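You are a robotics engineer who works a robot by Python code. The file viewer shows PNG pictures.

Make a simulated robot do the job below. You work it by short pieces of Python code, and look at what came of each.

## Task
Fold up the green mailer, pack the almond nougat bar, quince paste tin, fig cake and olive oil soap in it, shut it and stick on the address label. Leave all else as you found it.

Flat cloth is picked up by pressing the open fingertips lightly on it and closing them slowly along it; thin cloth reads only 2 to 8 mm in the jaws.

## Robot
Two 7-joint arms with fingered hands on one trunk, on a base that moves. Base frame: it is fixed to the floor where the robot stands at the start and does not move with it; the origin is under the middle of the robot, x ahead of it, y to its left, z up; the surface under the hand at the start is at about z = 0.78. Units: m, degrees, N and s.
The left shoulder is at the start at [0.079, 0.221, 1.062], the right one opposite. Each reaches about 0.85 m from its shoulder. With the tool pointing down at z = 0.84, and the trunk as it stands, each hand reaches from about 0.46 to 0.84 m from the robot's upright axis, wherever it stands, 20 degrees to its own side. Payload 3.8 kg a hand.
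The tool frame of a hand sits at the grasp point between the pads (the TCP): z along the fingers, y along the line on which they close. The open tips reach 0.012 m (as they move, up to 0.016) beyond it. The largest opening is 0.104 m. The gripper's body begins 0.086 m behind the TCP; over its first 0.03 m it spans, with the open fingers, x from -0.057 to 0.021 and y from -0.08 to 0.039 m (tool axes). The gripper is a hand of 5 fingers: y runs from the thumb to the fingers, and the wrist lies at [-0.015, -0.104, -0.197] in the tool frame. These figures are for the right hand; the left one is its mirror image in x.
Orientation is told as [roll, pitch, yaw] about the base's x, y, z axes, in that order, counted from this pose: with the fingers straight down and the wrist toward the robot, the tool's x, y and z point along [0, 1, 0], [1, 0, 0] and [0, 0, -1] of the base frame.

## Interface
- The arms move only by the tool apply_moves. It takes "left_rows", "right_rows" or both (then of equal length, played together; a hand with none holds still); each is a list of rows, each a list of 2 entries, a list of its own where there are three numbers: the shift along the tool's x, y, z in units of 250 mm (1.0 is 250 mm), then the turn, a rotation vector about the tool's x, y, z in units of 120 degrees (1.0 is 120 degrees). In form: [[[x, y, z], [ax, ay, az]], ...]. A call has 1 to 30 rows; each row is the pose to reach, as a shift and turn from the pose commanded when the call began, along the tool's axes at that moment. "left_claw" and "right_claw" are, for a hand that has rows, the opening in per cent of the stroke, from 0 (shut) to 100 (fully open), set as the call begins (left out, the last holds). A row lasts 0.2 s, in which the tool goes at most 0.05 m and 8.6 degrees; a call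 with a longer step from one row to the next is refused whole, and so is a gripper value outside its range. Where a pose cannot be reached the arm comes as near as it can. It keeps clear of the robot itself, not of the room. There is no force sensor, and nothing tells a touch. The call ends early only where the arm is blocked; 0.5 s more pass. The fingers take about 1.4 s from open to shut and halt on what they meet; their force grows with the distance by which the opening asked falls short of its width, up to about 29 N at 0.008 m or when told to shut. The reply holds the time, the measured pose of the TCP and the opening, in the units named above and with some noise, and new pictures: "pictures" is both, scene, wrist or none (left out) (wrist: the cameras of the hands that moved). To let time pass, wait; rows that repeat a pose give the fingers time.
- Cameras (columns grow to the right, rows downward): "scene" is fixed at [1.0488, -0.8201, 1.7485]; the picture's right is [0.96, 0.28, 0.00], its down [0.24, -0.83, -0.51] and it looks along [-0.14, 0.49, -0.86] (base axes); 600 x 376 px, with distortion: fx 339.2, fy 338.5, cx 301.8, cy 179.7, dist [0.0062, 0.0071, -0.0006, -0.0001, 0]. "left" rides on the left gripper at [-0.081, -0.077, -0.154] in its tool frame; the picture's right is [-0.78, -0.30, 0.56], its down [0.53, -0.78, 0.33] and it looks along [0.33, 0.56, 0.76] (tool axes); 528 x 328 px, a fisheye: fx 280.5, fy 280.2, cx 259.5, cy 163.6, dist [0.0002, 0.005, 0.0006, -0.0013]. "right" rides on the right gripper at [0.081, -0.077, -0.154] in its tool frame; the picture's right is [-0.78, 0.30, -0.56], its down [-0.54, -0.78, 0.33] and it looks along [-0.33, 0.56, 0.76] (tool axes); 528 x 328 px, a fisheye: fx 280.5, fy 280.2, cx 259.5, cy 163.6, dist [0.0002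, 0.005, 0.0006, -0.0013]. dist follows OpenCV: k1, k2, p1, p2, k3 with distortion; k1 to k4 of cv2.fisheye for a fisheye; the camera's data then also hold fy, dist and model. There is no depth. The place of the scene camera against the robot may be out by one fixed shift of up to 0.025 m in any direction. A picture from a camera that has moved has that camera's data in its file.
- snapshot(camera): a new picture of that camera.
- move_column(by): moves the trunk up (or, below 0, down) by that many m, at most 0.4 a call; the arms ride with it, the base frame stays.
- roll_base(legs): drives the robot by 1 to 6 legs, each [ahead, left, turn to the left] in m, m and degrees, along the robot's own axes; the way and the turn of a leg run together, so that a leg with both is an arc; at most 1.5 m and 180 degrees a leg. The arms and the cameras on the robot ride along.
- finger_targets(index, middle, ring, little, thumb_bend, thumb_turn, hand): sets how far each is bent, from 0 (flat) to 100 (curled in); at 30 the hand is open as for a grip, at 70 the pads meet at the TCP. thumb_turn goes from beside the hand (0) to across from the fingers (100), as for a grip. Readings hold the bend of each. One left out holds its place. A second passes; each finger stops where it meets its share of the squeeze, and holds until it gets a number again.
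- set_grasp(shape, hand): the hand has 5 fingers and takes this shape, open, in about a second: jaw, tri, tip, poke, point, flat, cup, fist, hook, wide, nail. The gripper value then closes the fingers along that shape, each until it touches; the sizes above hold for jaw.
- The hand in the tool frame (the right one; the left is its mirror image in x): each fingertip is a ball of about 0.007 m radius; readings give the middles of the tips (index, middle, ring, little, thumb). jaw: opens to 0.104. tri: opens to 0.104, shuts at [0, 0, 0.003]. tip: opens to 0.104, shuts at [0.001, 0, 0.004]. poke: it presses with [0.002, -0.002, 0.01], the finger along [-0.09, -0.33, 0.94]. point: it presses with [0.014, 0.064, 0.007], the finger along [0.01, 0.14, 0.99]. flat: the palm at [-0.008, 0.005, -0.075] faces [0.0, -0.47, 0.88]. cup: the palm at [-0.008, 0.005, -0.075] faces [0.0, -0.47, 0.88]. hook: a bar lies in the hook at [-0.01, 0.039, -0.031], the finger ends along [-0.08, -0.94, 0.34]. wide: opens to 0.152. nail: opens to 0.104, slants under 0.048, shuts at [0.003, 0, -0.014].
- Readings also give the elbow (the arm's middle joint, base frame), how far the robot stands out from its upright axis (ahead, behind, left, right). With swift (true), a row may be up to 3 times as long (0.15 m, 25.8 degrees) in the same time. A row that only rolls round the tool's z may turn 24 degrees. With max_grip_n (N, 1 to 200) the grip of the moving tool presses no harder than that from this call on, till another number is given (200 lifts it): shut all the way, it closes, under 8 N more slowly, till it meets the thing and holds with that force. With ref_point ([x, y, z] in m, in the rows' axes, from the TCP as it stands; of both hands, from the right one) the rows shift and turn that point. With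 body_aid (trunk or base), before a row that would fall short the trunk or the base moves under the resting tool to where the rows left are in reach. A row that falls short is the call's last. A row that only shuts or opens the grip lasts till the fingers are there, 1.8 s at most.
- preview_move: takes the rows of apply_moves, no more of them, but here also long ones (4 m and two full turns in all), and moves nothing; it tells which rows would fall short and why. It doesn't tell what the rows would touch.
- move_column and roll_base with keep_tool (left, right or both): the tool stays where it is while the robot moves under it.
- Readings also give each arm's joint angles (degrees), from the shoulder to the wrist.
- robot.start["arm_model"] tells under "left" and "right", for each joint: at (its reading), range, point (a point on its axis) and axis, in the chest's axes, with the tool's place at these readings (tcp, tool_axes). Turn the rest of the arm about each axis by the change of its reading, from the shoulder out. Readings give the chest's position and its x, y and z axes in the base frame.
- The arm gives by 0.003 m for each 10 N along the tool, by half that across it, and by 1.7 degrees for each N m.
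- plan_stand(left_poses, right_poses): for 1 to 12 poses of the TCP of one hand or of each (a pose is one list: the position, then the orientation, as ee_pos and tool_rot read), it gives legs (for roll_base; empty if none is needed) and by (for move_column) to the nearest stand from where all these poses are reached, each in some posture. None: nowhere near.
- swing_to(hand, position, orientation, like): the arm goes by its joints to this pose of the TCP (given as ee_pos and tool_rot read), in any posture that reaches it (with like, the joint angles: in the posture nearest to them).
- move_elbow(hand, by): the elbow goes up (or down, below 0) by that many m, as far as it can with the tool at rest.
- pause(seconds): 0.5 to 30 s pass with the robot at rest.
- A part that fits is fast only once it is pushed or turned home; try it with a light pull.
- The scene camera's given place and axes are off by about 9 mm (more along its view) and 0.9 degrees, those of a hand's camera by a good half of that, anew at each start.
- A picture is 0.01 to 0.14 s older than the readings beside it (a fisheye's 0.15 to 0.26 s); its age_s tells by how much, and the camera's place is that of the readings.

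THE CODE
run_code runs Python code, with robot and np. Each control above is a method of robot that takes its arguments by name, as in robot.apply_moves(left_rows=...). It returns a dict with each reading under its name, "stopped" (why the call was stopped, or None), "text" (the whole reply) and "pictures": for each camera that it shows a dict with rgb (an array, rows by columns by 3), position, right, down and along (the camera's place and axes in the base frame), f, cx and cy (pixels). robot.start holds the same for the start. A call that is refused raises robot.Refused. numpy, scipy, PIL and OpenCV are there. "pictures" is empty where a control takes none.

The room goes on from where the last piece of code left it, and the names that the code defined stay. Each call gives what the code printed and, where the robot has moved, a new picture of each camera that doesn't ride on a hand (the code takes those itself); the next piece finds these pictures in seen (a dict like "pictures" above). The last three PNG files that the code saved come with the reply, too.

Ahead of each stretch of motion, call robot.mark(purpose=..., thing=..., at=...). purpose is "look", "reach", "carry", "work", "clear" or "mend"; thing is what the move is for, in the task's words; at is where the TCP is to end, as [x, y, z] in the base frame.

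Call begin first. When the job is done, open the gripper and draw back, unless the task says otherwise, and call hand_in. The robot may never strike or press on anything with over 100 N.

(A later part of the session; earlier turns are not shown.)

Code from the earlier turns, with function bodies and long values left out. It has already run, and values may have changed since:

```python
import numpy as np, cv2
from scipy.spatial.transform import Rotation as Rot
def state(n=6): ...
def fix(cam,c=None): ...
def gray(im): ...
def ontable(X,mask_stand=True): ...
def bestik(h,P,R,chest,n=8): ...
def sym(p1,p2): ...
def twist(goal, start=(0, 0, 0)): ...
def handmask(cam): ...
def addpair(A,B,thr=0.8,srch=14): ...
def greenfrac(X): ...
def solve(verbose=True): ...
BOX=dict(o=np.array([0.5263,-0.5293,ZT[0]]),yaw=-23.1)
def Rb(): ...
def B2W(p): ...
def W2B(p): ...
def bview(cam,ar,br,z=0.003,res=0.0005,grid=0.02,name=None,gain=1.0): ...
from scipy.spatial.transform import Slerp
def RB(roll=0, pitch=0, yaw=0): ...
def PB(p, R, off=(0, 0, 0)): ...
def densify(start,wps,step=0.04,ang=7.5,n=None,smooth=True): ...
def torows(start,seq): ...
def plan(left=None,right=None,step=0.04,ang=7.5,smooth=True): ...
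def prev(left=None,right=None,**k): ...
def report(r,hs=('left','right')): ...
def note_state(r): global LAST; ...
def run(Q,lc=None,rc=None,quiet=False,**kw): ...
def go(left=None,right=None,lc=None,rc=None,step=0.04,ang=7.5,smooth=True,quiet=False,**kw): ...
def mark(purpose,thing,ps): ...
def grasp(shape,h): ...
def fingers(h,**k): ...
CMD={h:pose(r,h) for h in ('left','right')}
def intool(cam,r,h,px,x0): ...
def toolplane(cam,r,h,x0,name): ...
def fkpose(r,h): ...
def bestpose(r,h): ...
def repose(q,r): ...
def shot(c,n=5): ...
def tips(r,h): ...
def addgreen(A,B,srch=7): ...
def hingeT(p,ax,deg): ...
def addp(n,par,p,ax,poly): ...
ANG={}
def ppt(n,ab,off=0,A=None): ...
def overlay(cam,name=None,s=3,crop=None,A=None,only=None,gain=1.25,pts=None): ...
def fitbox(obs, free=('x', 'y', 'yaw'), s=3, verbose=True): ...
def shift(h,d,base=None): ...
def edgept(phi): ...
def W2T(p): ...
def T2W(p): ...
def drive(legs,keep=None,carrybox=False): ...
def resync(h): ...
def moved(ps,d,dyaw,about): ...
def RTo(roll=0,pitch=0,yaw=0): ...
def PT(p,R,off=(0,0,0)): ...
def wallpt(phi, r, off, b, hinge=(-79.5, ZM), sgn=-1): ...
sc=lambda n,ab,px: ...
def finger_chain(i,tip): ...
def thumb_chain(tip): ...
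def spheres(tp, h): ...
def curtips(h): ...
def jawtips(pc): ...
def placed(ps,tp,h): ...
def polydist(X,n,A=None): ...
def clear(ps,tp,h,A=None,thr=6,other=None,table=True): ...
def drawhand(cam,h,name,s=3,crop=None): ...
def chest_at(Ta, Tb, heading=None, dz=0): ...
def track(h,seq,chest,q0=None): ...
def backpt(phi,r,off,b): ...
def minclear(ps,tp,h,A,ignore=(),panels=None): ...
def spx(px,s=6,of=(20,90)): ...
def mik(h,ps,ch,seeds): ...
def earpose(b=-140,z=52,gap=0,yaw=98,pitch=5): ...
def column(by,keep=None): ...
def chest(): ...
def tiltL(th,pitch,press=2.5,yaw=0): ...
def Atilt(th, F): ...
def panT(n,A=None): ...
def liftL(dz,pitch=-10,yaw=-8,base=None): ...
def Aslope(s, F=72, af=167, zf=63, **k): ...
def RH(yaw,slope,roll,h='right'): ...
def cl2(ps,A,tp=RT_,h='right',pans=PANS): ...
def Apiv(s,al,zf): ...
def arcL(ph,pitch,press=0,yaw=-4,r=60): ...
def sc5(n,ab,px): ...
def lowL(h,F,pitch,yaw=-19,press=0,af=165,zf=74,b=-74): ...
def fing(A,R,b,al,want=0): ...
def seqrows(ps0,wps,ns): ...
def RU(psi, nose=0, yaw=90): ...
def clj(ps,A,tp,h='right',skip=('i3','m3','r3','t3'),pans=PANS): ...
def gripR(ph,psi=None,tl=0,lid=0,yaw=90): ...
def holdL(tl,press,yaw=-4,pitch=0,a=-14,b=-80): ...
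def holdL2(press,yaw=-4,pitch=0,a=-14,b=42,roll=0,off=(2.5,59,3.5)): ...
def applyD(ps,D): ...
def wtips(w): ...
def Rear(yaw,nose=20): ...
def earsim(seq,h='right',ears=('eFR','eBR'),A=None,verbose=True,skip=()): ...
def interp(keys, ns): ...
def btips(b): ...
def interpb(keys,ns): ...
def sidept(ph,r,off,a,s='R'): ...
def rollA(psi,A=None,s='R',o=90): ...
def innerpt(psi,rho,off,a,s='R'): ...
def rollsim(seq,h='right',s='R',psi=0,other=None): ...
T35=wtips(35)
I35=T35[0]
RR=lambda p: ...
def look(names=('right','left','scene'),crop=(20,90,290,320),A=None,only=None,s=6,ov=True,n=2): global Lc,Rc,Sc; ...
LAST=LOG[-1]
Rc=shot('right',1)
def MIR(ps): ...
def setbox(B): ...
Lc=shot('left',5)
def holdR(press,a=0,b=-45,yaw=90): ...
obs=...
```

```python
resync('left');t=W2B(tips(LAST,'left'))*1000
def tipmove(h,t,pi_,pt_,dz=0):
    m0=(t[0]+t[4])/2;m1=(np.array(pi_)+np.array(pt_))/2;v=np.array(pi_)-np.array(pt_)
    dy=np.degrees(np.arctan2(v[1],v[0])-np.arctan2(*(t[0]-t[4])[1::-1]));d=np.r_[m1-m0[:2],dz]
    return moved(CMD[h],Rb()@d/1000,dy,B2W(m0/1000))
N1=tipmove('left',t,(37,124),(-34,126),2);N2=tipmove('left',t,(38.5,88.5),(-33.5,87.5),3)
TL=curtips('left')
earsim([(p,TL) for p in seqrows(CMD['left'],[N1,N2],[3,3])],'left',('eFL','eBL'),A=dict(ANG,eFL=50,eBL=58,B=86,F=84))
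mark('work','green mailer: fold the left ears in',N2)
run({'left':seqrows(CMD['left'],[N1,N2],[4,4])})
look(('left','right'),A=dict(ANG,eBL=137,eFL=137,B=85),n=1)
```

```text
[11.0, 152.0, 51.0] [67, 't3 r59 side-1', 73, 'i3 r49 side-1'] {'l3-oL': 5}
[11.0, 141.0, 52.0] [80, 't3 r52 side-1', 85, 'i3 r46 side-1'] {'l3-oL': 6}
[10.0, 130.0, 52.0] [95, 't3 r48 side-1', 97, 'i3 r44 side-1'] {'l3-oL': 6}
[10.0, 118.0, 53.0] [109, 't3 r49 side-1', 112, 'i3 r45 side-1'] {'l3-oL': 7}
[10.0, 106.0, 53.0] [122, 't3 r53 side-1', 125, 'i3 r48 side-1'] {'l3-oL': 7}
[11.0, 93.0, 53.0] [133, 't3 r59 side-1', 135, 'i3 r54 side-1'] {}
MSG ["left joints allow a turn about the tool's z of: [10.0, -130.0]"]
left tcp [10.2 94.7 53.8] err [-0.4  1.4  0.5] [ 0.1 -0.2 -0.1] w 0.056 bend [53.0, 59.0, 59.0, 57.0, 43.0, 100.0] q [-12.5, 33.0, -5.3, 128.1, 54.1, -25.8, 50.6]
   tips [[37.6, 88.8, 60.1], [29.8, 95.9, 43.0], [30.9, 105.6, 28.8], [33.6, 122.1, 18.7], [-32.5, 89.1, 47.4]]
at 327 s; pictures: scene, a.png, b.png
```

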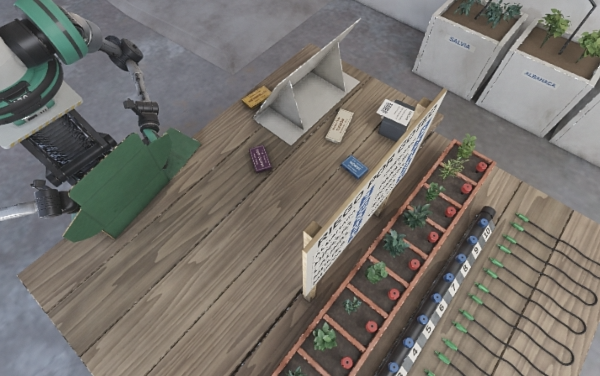

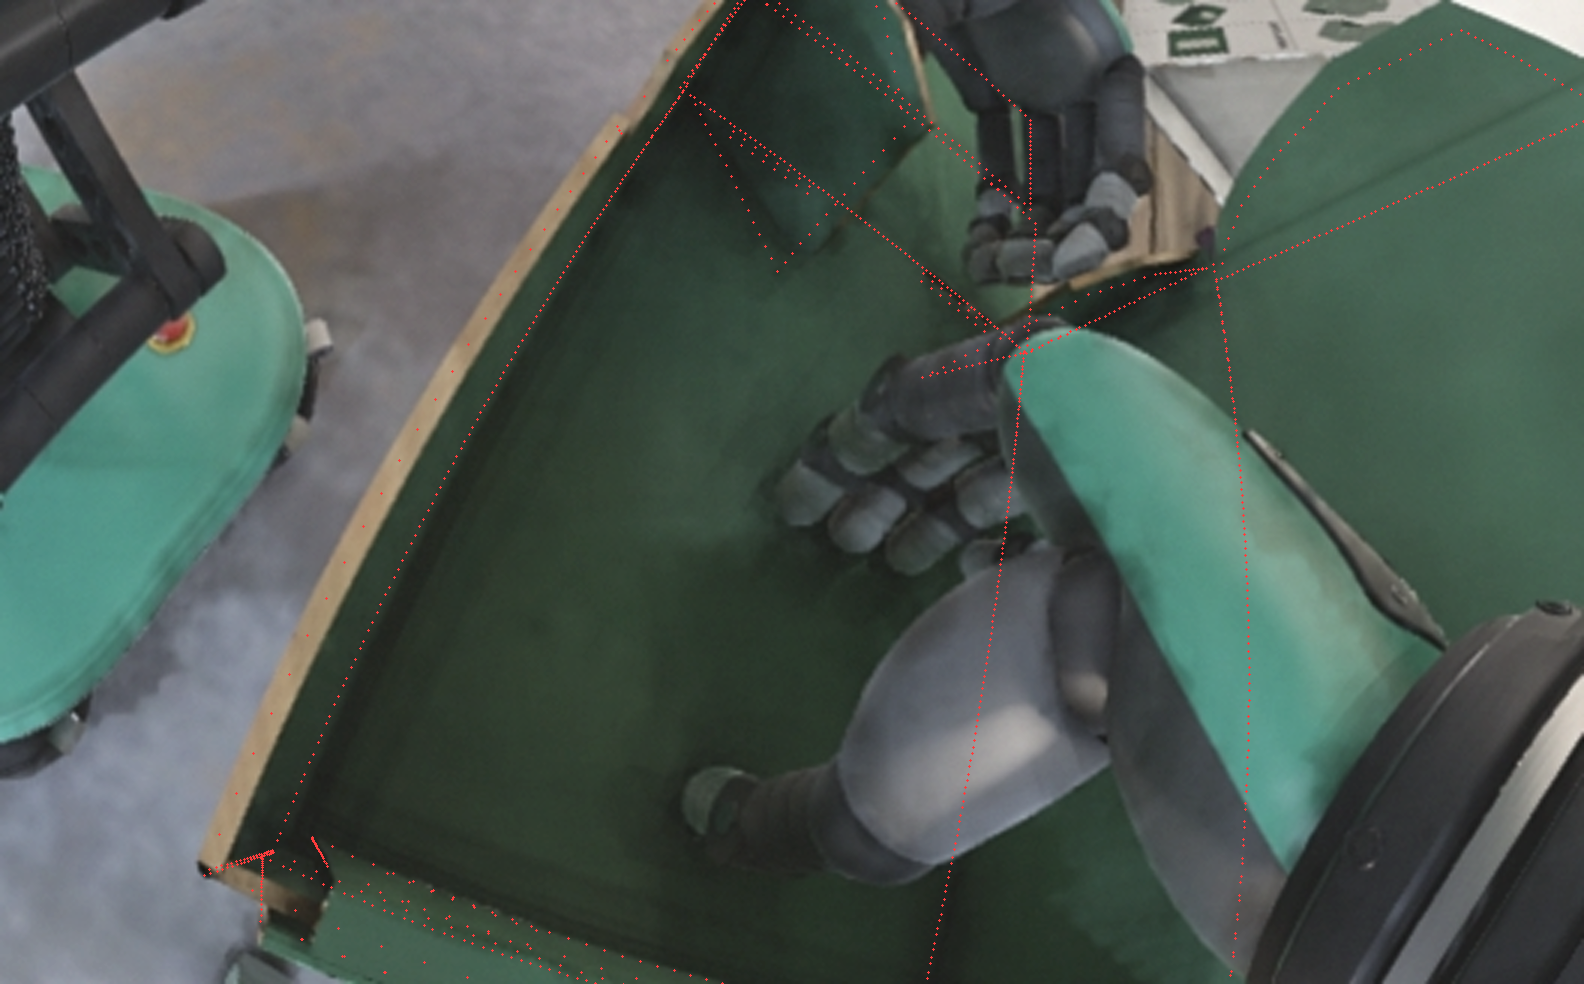

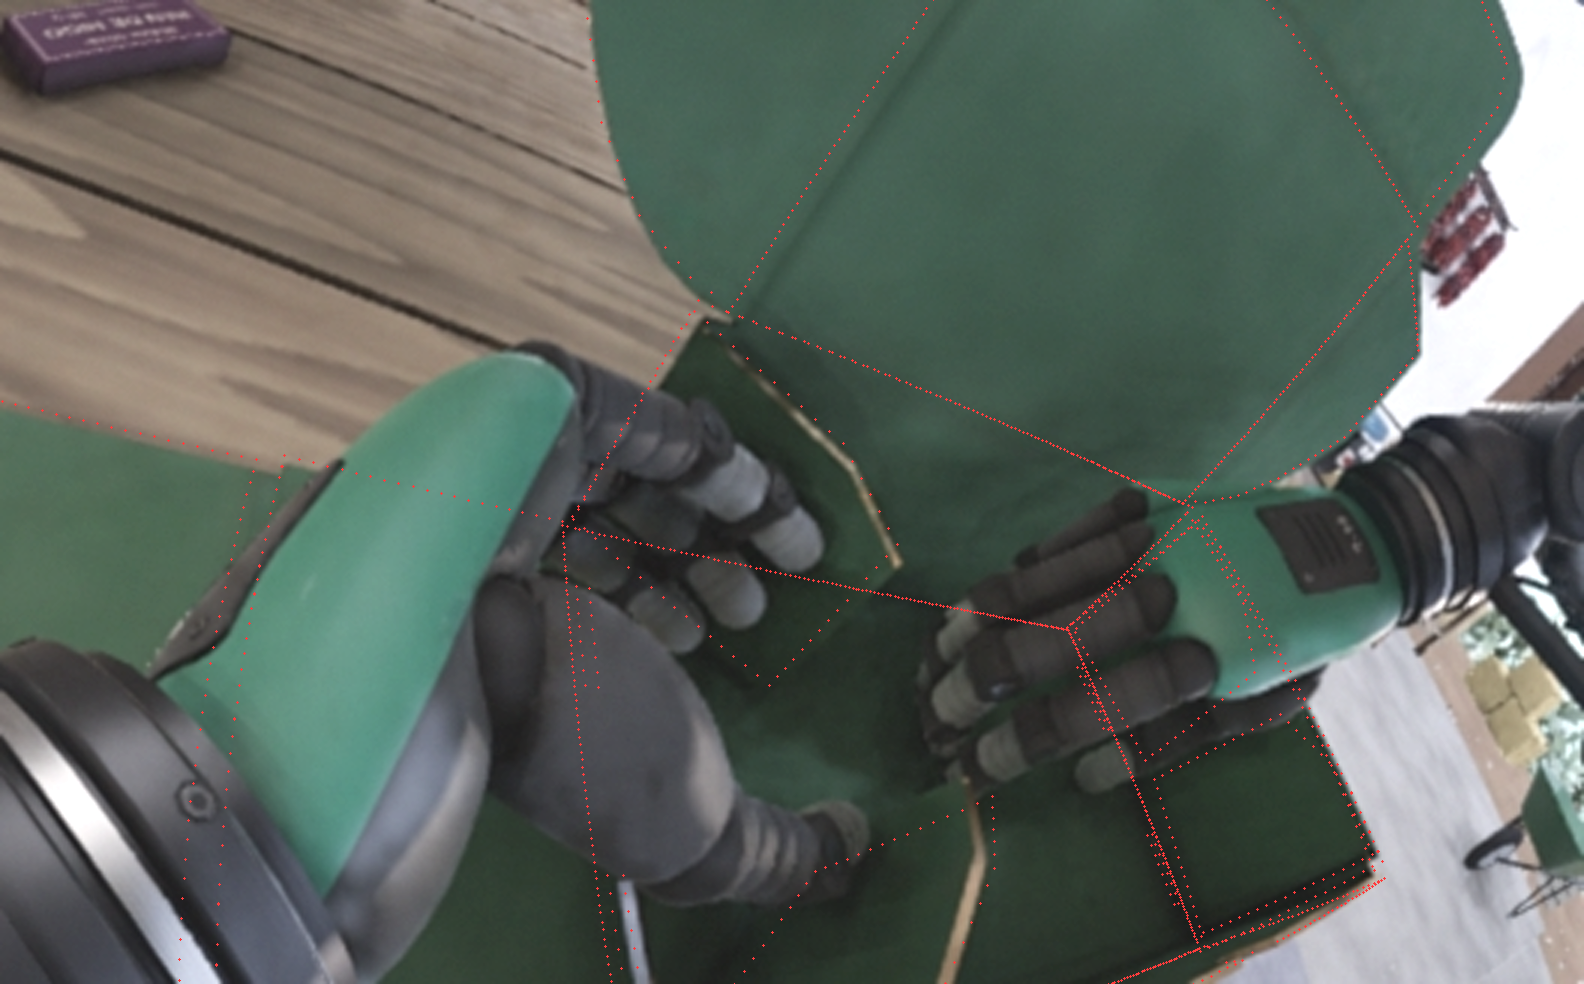

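```python
obs=[(Lc,'eBL',(157,170),(852,463)),(Lc,'eBL',(145,196),(898,566)),(Lc,'B',(163,120.5),(703,317)),(Lc,'eFL',(-158,170),(980,860)),(Lc,'eFL',(-146,196),(963,778)),(Rc,'eFL',(-146,196),(932,126)),(Rc,'eBL',(157,170),(1120,266)),(Rc,'dL',(286,187),(1447,2)),(Rc,'F',(-163,-11),(617,120))]
ANG.update(eBL=135,eFL=130,B=87)
fitbox(obs,free=('F','B','lid','eBL','eFL'))
t=W2B(tips(LAST,'left'))*1000
di=max(0,137.5-ANG['eBL'])*1.15;dt=max(0,138-ANG['eFL'])*1.25;print(di,dt)
N3=tipmove('left',t,(t[0,0]-1,t[0,1]-di),(t[4,0]-1,t[4,1]-dt))
run({'left':seqrows(CMD['left'],[N3],[2])},quiet=True)
L1_=shot('left',1);overlay(L1_,'c.png',A=dict(ANG,eBL=137.5,eFL=138))
N4=shift('left',(3,68,0));mark('clear','green mailer: left ears',N4)
run({'left':seqrows(CMD['left'],[N4],[3])});resync('left')
look(('left','right'),A=dict(ANG,eBL=90,eFL=90))
```

```text
{'F': 84.1, 'B': 89.7, 'lid': -3.3, 'eBL': 138.9, 'eFL': 131.1} res px [-2.1, 1.4, -0.6, 0.2, 0.3, -0.1, -0.5, -2.1, 2.4, -1.3, -2.5, -0.3, 5.8, 1.1, 0.2, -0.1, -1.3, 1.3]
0.0 8.589329596053439
MSG ["left joints allow a turn about the tool's z of: [320.0, -130.0]"]
MSG ["left joints allow a turn about the tool's z of: [320.0, -130.0]"]
left tcp [ 14.3 157.7  51.5] err [ 2.4 -0.3 -1.8] [-0.  -0.5 -0.5] w 0.042 bend [56.0, 59.0, 59.0, 57.0, 50.0, 100.0] q [-22.9, 37.7, 4.3, 129.7, 58.8, -18.8, 51.3]
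   tips [[38.0, 154.4, 58.3], [32.5, 161.7, 40.8], [32.5, 171.3, 26.7], [33.2, 188.0, 16.4], [-18.7, 150.7, 49.0]]
at 328 s; pictures: scene, c.png, a.png, b.png
```

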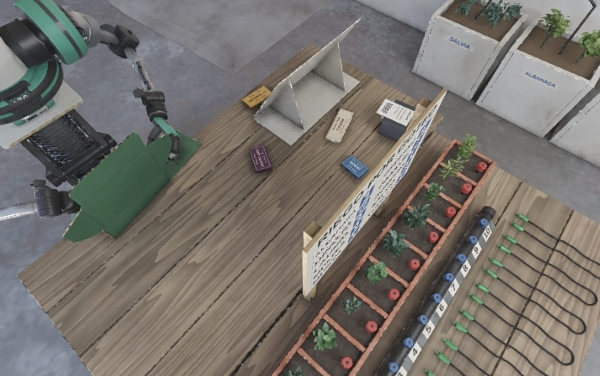

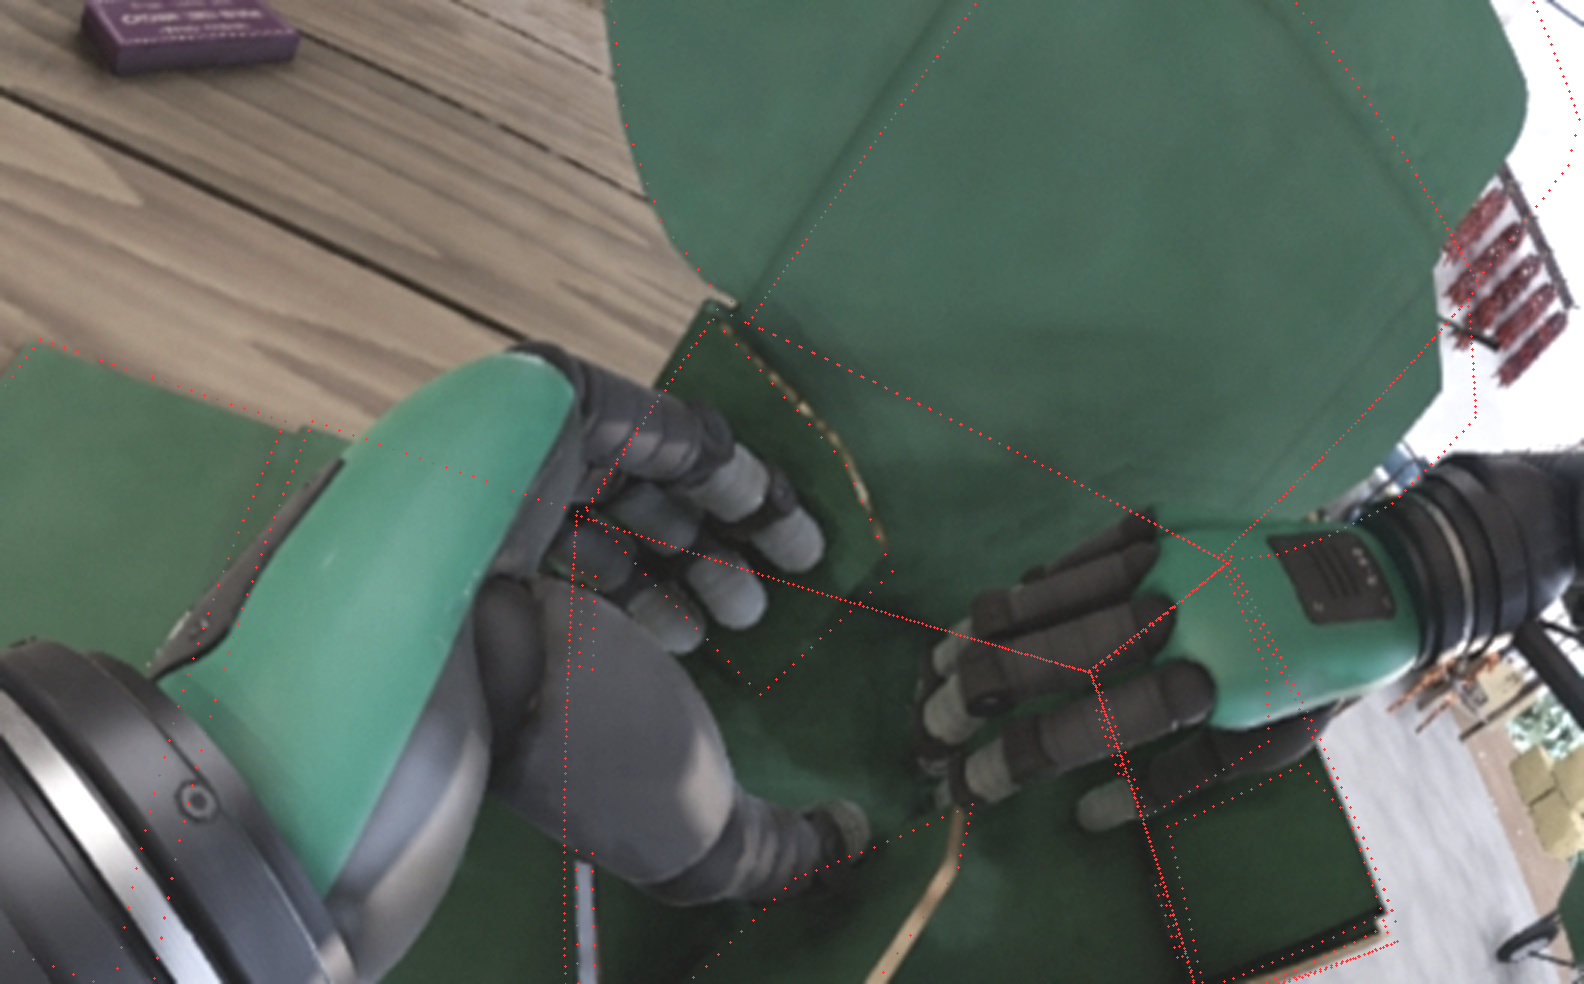

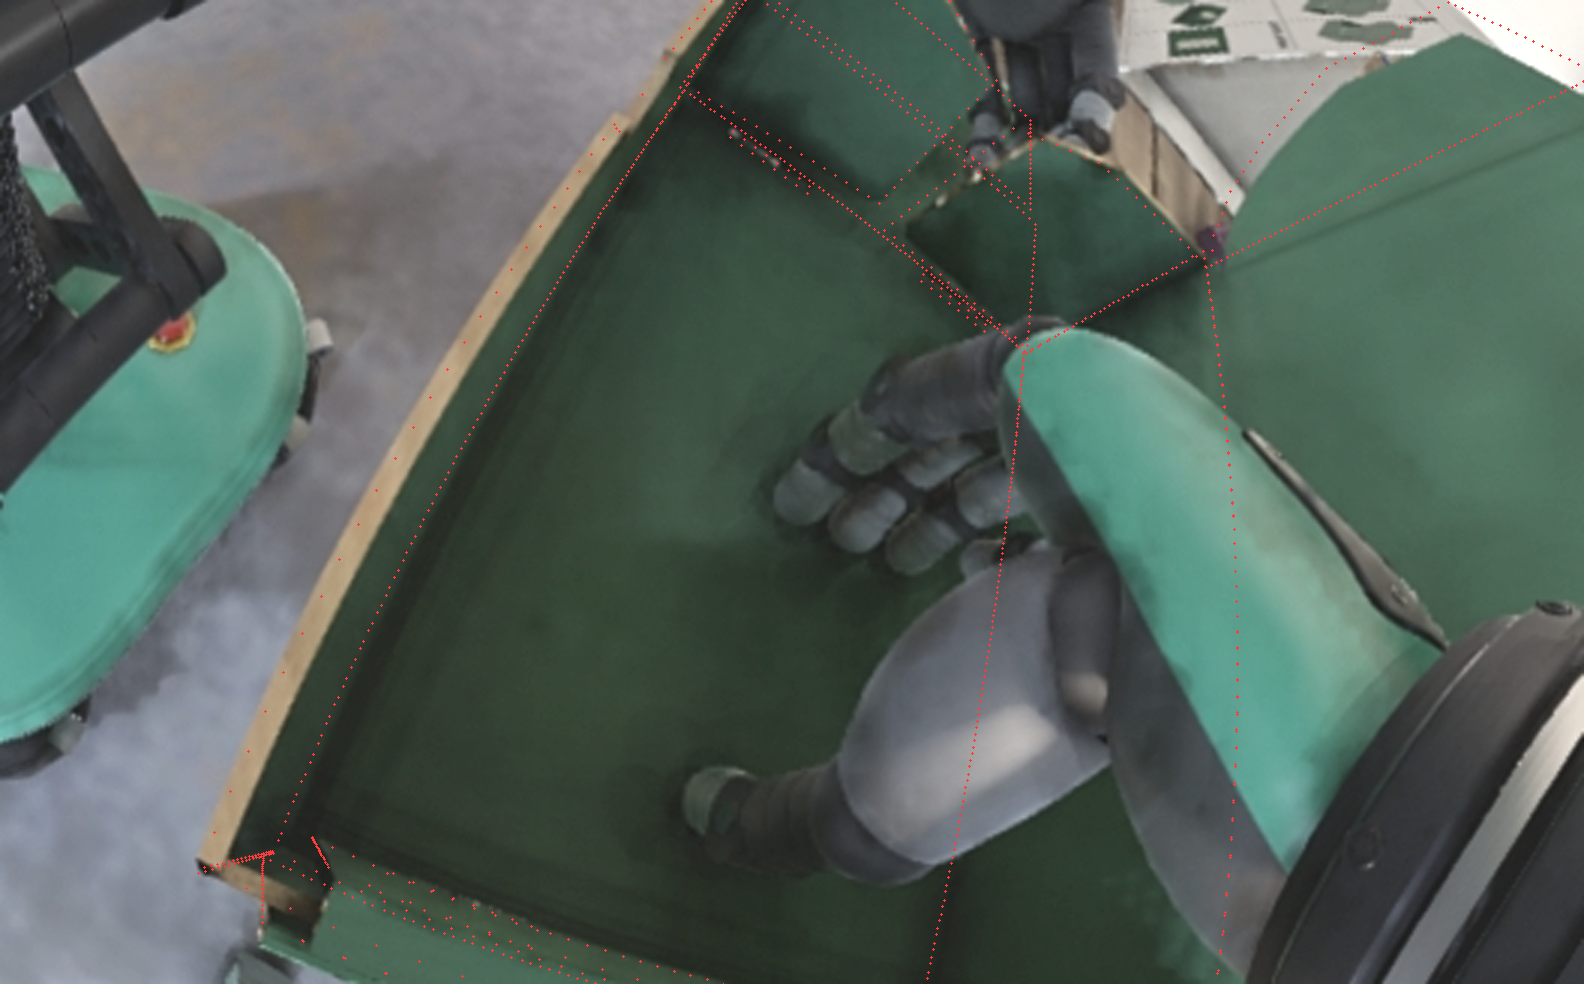

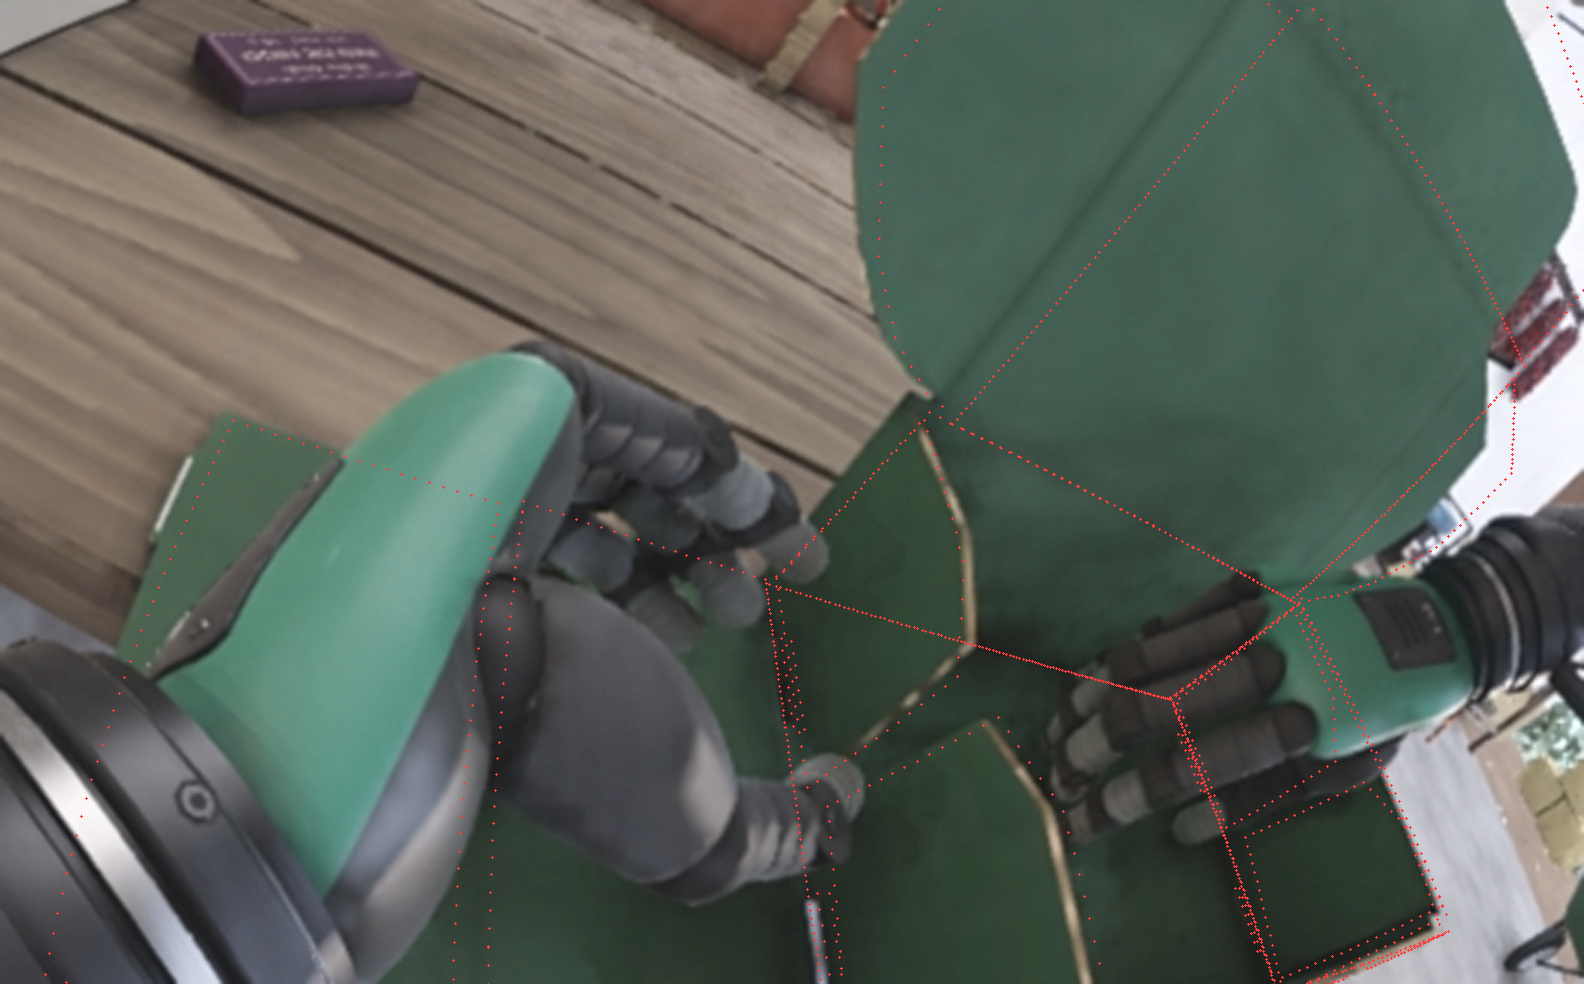

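```python
ANG.update(eBL=89,eFL=89,B=86,F=84.3,lid=-3)
T45=wtips(42);I45=T45[0];yaw=85;aL=-46
G1=MIR(PB((-60,-190,70),Rear(80,10),I45));G2=MIR(PB((-118,-188,46),Rear(yaw,2),I45));G3=MIR(PB((-108,-186,-22),Rear(yaw,0),I45));G4=MIR(PB((aL,-185,-24),Rear(yaw,0),I45))
ARC=[MIR(PB(sidept(ph,62,-10.5,aL),Rear(yaw,0 if ph<50 else (ph-45)/4),I45)) for ph in (0,10,20,30,40,50,60,70,80,88)]
for p in seqrows(CMD['left'],[G1,G2,G3,G4],[4,2,3,3]):print((W2B(p[0])*1000).round().tolist(),clear(p,T45,'left',thr=10))
for ph,p in zip((0,10,20,30,40,50,60,70,80,88),ARC):print(ph,clear(p,T45,'left',dict(ANG,oL=ph),thr=6))
print(track('left',[G1,G2,G3,G4]+ARC[::3],chest()))
prev(left=[G1,G2,G3,G4]+ARC);
```

```text
[-16.0, 165.0, 55.0] {'l3-oL': 9, 'l3-sL': 10}
[-45.0, 172.0, 58.0] {}
[-73.0, 180.0, 61.0] {}
[-102.0, 187.0, 65.0] {}
[-131.0, 187.0, 52.0] {'l3-oL': 8, 'l3-sL': 10, 'l2-iL': 7, 'l3-iL': 7}
[-160.0, 188.0, 40.0] {}
[-157.0, 187.0, 17.0] {}
[-154.0, 186.0, -5.0] {}
[-150.0, 186.0, -28.0] {}
[-130.0, 185.0, -29.0] {}
[-109.0, 185.0, -29.0] {'i1-iL': 10}
[-88.0, 185.0, -30.0] {'i1-iL': 8, 'palm-iL': 10}
0 {'i2-oL': 0, 'i3-oL': 0, 'i1-sL': 5, 'i3-sL': 1, 'i2-sL': -1, 'i1-iL': -7, 'i3-iL': 6, 'palm-iL': -3, 'i2-iL': -3}
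10 {'i2-oL': 3, 'i3-oL': 2, 'i2-sL': 4, 'i3-sL': 4, 'i1-iL': 5, 'i2-iL': 4}
20 {'i3-oL': 2}
30 {'i3-oL': 2}
40 {'i3-oL': 2}
50 {'i3-oL': 2}
60 {'i3-oL': 2}
70 {'i3-oL': 2}
80 {'i3-oL': 2}
88 {'i3-eFL': 5, 'i3-oL': 2, 'm3-oL': 5}
[(0, 0, [-63, 55, 18, 136, 32, 19, 88]), (0, 0, [-62, 50, 10, 129, 11, 36, 103]), (0, 0, [-43, 49, -8, 113, 11, 42, 101]), (0, 0, [-31, 51, -12, 108, 12, 38, 107]), (0, 0, [-33, 52, -9, 111, 13, 36, 107]), (0, 0, [-39, 54, -3, 118, 15, 33, 106]), (0, 0, [-44, 55, 2, 127, 16, 24, 104]), (0, 0, [-44, 55, 4, 135, 15, 10, 101])]
11 rows: every row is in reach
left fingertips at the last pose, as now bent (base frame): [[0.313, -0.347, 0.847], [0.312, -0.341, 0.828], [0.314, -0.335, 0.813], [0.321, -0.321, 0.801], [0.26, -0.331, 0.837]]
at 328 s; pictures: scene
```

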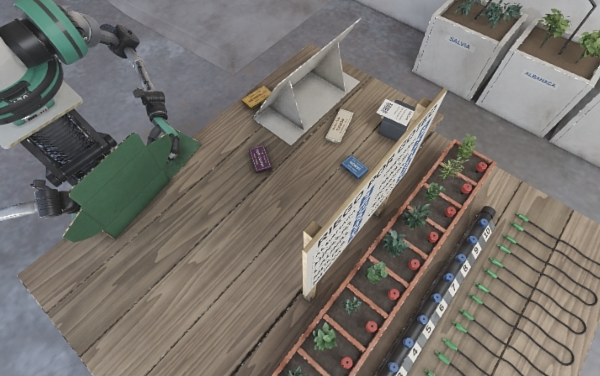

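```python
mark('reach','green mailer: left side panel',G4)
run({'left':seqrows(CMD['left'],[G1,G2,G3,G4],[4,2,3,3])},lc=45);resync('left')
t=W2B(tips(LAST,'left'))*1000
if abs(t[0,0]-aL)<8 and -34<t[0,2]<-16:
    mark('work','green mailer: raise the left side wall',ARC[-1])
    run({'left':seqrows(CMD['left'],ARC,[1]*10)});resync('left')
    look(A=dict(ANG,oL=88),n=1)
else: look()
```

```text
MSG ["left joints allow a turn about the tool's z of: [340.0, -80.0]"]
left tcp [-90.1 183.5 -29.1] err [-1.8 -1.1  0.9] [0.1 0.2 0.2] w 0.0675 bend [44.0, 44.0, 44.0, 46.0, 45.0, 99.0] q [-30.5, 55.9, -15.0, 110.0, 21.2, 37.7, 99.3]
   tips [[-49.2, 184.1, -23.8], [-50.0, 182.9, -40.7], [-49.3, 186.6, -56.0], [-52.6, 199.8, -71.0], [-133.3, 176.8, -28.5]]
MSG ["left joints allow a turn about the tool's z of: [290.0, -30.0]"]
left tcp [-85.8 137.9  58.9] err [2.6 2.  0.8] [ 0.1 -0.1  0. ] w 0.0674 bend [43.0, 44.0, 44.0, 46.0, 45.0, 99.0] q [-45.2, 57.3, 5.3, 136.1, 27.4, 10.6, 90.7]
   tips [[-44.0, 137.4, 64.8], [-45.6, 139.8, 47.3], [-45.0, 146.3, 32.9], [-48.3, 162.0, 20.6], [-128.8, 131.9, 59.0]]
at 334 s; pictures: scene, a.png, b.png, c.png
```

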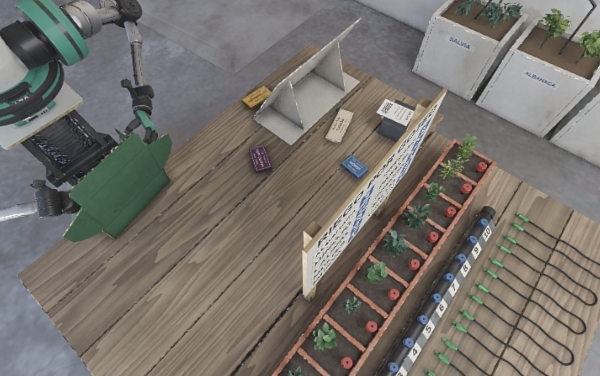

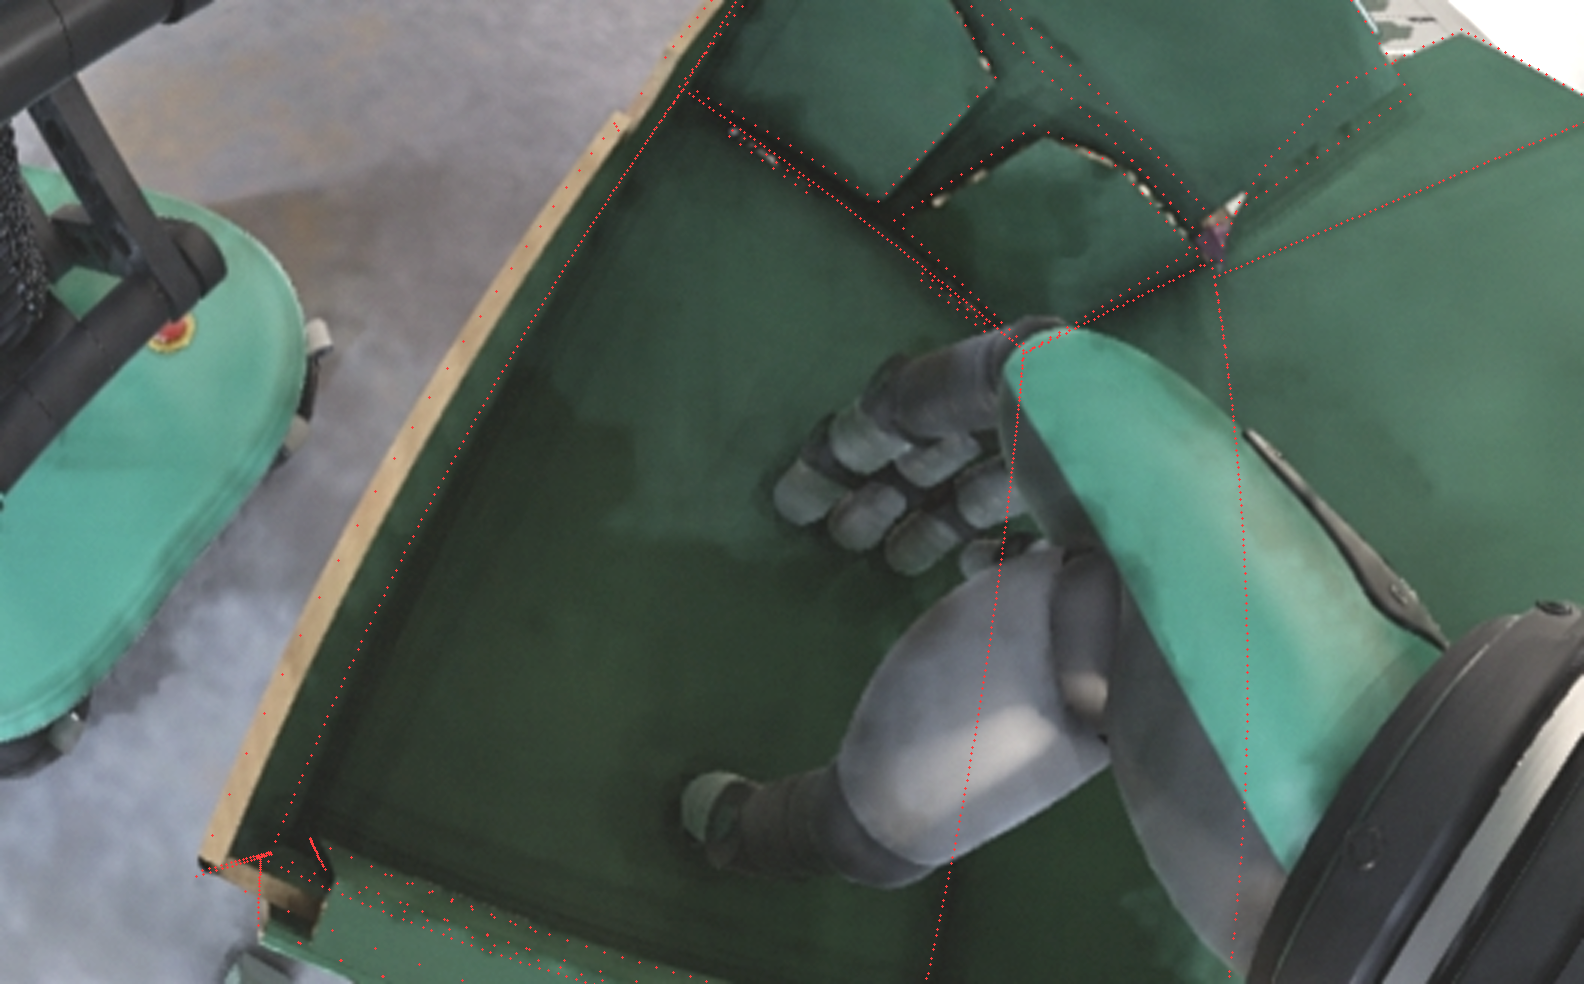

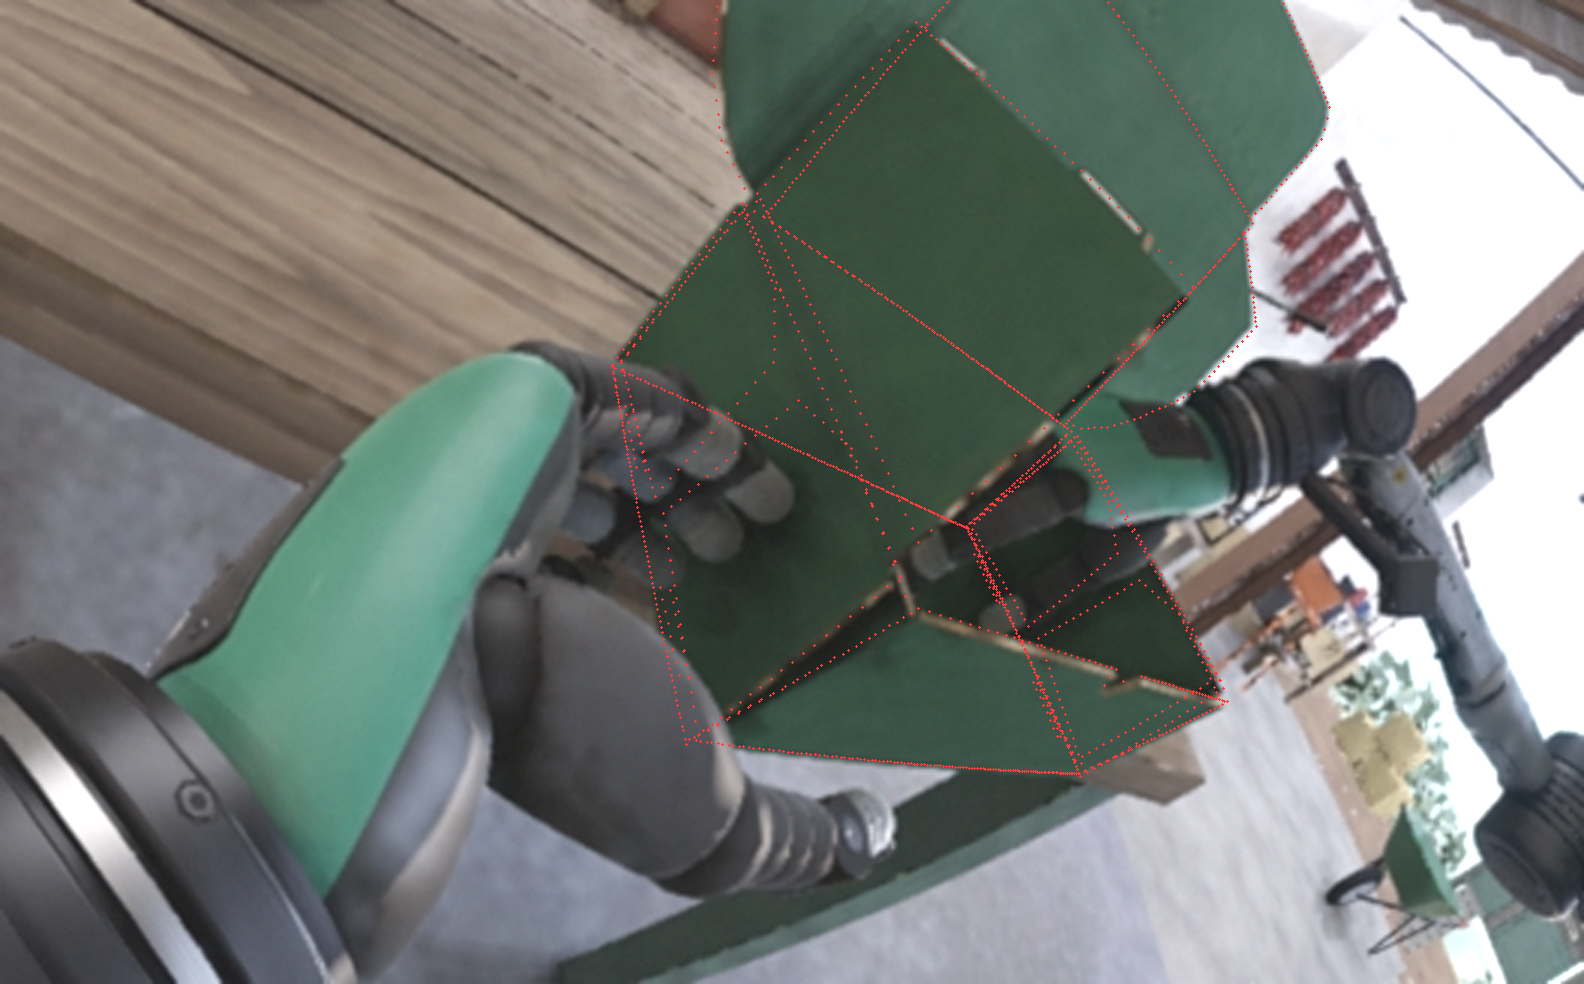

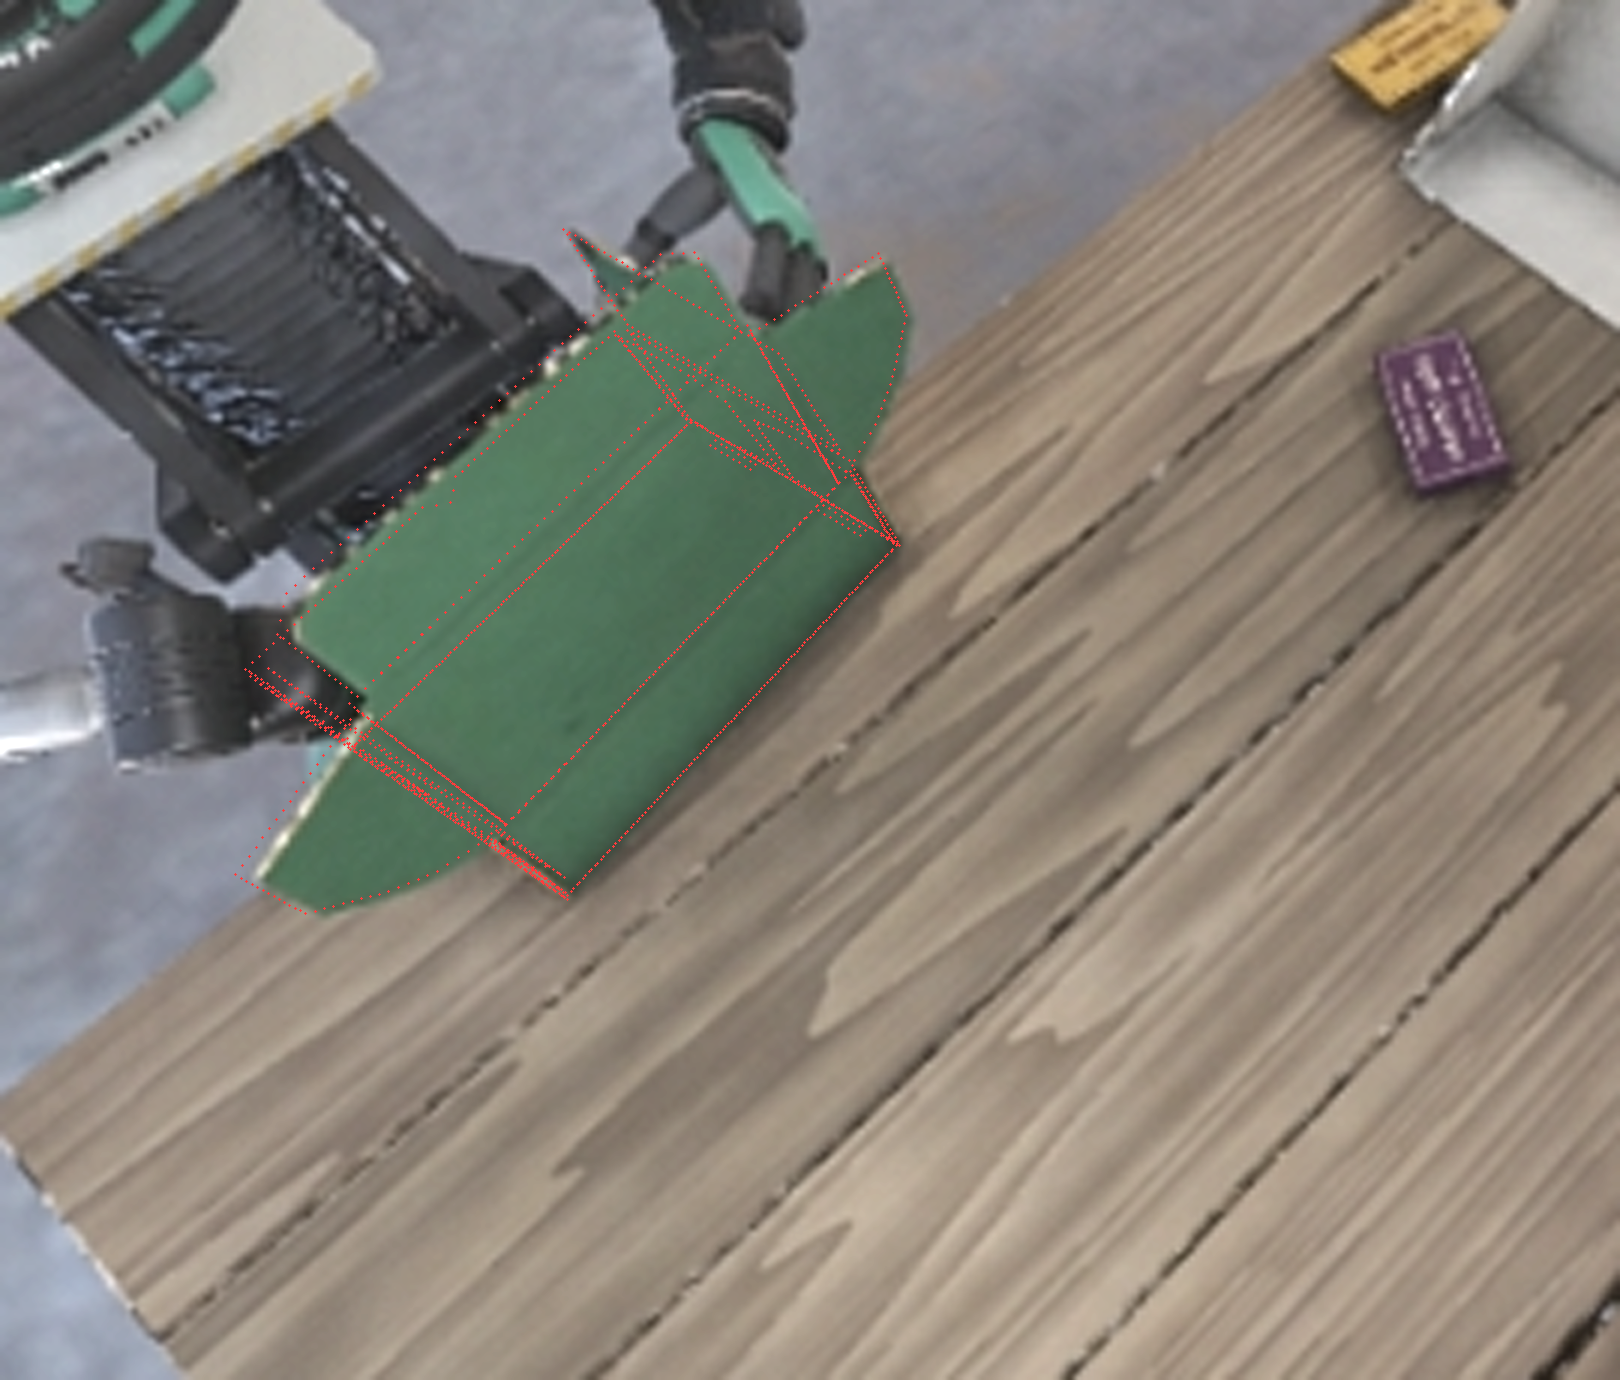

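```python
aI=-3
Xr,rr,Nr=placed(bestpose(LAST,'right'),curtips('right'),'right')
print([(ps_,round((polydist(Xr,'iL',rollA(ps_,s='L'))-rr).min())) for ps_ in (45,60,75,90,105,120,135)])
R42=MIR(PB((0,0,0),RR(-42)))[1]
E0=PB((-28,135,100),Slerp([0,1],Rot.from_matrix([CMD['left'][1],R42]))(0.5).as_matrix(),I35*[-1,1,1])
AR=dict(ANG)
E1=MIR(PB(innerpt(4,36,-10.5,aI),RR(-42),I35))
EE=[MIR(shift('right',(0,-1.5,0),PB(innerpt(ps_,rho,-10.5,aI),RR(p),I35))) for ps_,rho,p in ((25,39,-38),(48,42,-33),(70,45,-28),(90,47,-25),(110,49,-24),(130,52,-24))]
EF=MIR(PB((aI+6,-126,32),RR(-10),(0,0,3.5)))
Q=seqrows(CMD['left'],[E0,E1]+EE,[6,6]+[1]*6)
OR_=(bestpose(LAST,'right'),curtips('right'),'right')
rollsim([(p,T35) for p in Q],'left','L',other=OR_)
print(track('left',[E0,E1]+EE+[EF],chest()))
prev(left=[E0,E1]+EE+[EF]);
```

```text
[(45, 87), (60, 66), (75, 46), (90, 28), (105, 14), (120, 19), (135, 32)]
[-80.0, 141.0, 62.0] 0  {'i3-eFL': 7, 'i3-oL': 6}
[-74.0, 143.0, 65.0] 0  {'i3-eFL': 6, 'i3-oL': 5}
[-67.0, 146.0, 68.0] 0  {'i3-eFL': 6, 'i3-oL': 5, 'i3-sL': 5}
[-61.0, 148.0, 71.0] 0  {'i3-eFL': 7, 'i3-oL': 5, 'i3-sL': 4}
[-55.0, 151.0, 74.0] 0  {'i3-oL': 7, 'i3-sL': 4}
[-49.0, 153.0, 77.0] 0  {'i3-sL': 5}
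[-40.0, 154.0, 83.0] 0  {'m3-sL': 7}
[-31.0, 155.0, 88.0] 0  {}
[-23.0, 156.0, 93.0] 0  {}
[-14.0, 157.0, 99.0] 2 m2 rho43 side-1 {}
[-6.0, 158.0, 104.0] 4 m2 rho50 side-1 {}
[3.0, 159.0, 109.0] 6 m2 rho55 side-1 {}
[3.0, 145.0, 114.0] 22 m3 rho38 side-1 {}
[3.0, 128.0, 113.0] 45 m3 rho41 side-1 {}
[3.0, 114.0, 104.0] 68 m3 rho44 side-1 {}
[3.0, 105.0, 90.0] 89 m3 rho46 side-1 {'t3-eBL': 7, 't3-oL': 5}
[3.0, 102.0, 73.0] 109 m3 rho48 side-1 {'t3-eBL': 4, 't3-oL': 2}
[3.0, 104.0, 53.0] 130 m3 rho51 side-1 {'t3-eBL': 6, 't3-oL': 5}
[(0, 0, [-21, 80, -6, 121, 14, 35, 82]), (0, 0, [24, 72, -26, 109, -31, 55, 91]), (0, 0, [29, 71, -29, 111, -37, 52, 99]), (0, 0, [36, 70, -34, 113, -46, 51, 108]), (0, 0, [42, 67, -39, 115, -56, 51, 117]), (0, 0, [45, 65, -42, 114, -61, 51, 121]), (0, 0, [44, 64, -44, 114, -64, 50, 120]), (0, 0, [42, 64, -45, 112, -64, 49, 117]), (0, 0, [51, 64, -51, 114, -78, 56, 131])]
19 rows: every row is in reach
left fingertips at the last pose, as now bent (base frame): [[0.361, -0.408, 0.818], [0.377, -0.411, 0.818], [0.393, -0.415, 0.822], [0.408, -0.415, 0.834], [0.387, -0.328, 0.805]]
at 334 s; pictures: scene
```

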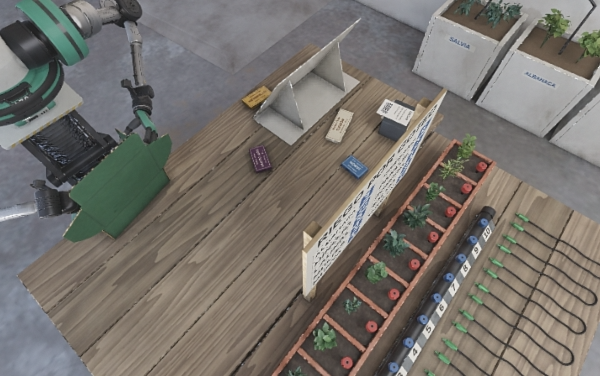

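```python
mark('work','green mailer: roll the left inner wall over',EF)
run({'left':seqrows(CMD['left'],[E0,E1]+EE,[7,7]+[1,2,2,2,2,2])},lc=36)
look(('left','right'),A=rollA(128,s='L'),n=1)
```

```text
MSG ["left joints allow a turn about the tool's z of: [310.0, -30.0]"]
left tcp [  1.5 103.   52.9] err [-1.5 -1.2 -0. ] [-0.  -0.1 -0.2] w 0.0527 bend [50.0, 49.0, 52.0, 53.0, 51.0, 100.0] q [41.8, 63.7, -44.3, 112.4, -63.6, 49.3, 117.1]
   tips [[-5.0, 71.5, 62.8], [12.5, 69.8, 61.6], [28.0, 75.6, 65.7], [44.1, 79.9, 77.7], [1.6, 133.6, 35.7]]
at 339 s; pictures: scene, a.png, b.png
```

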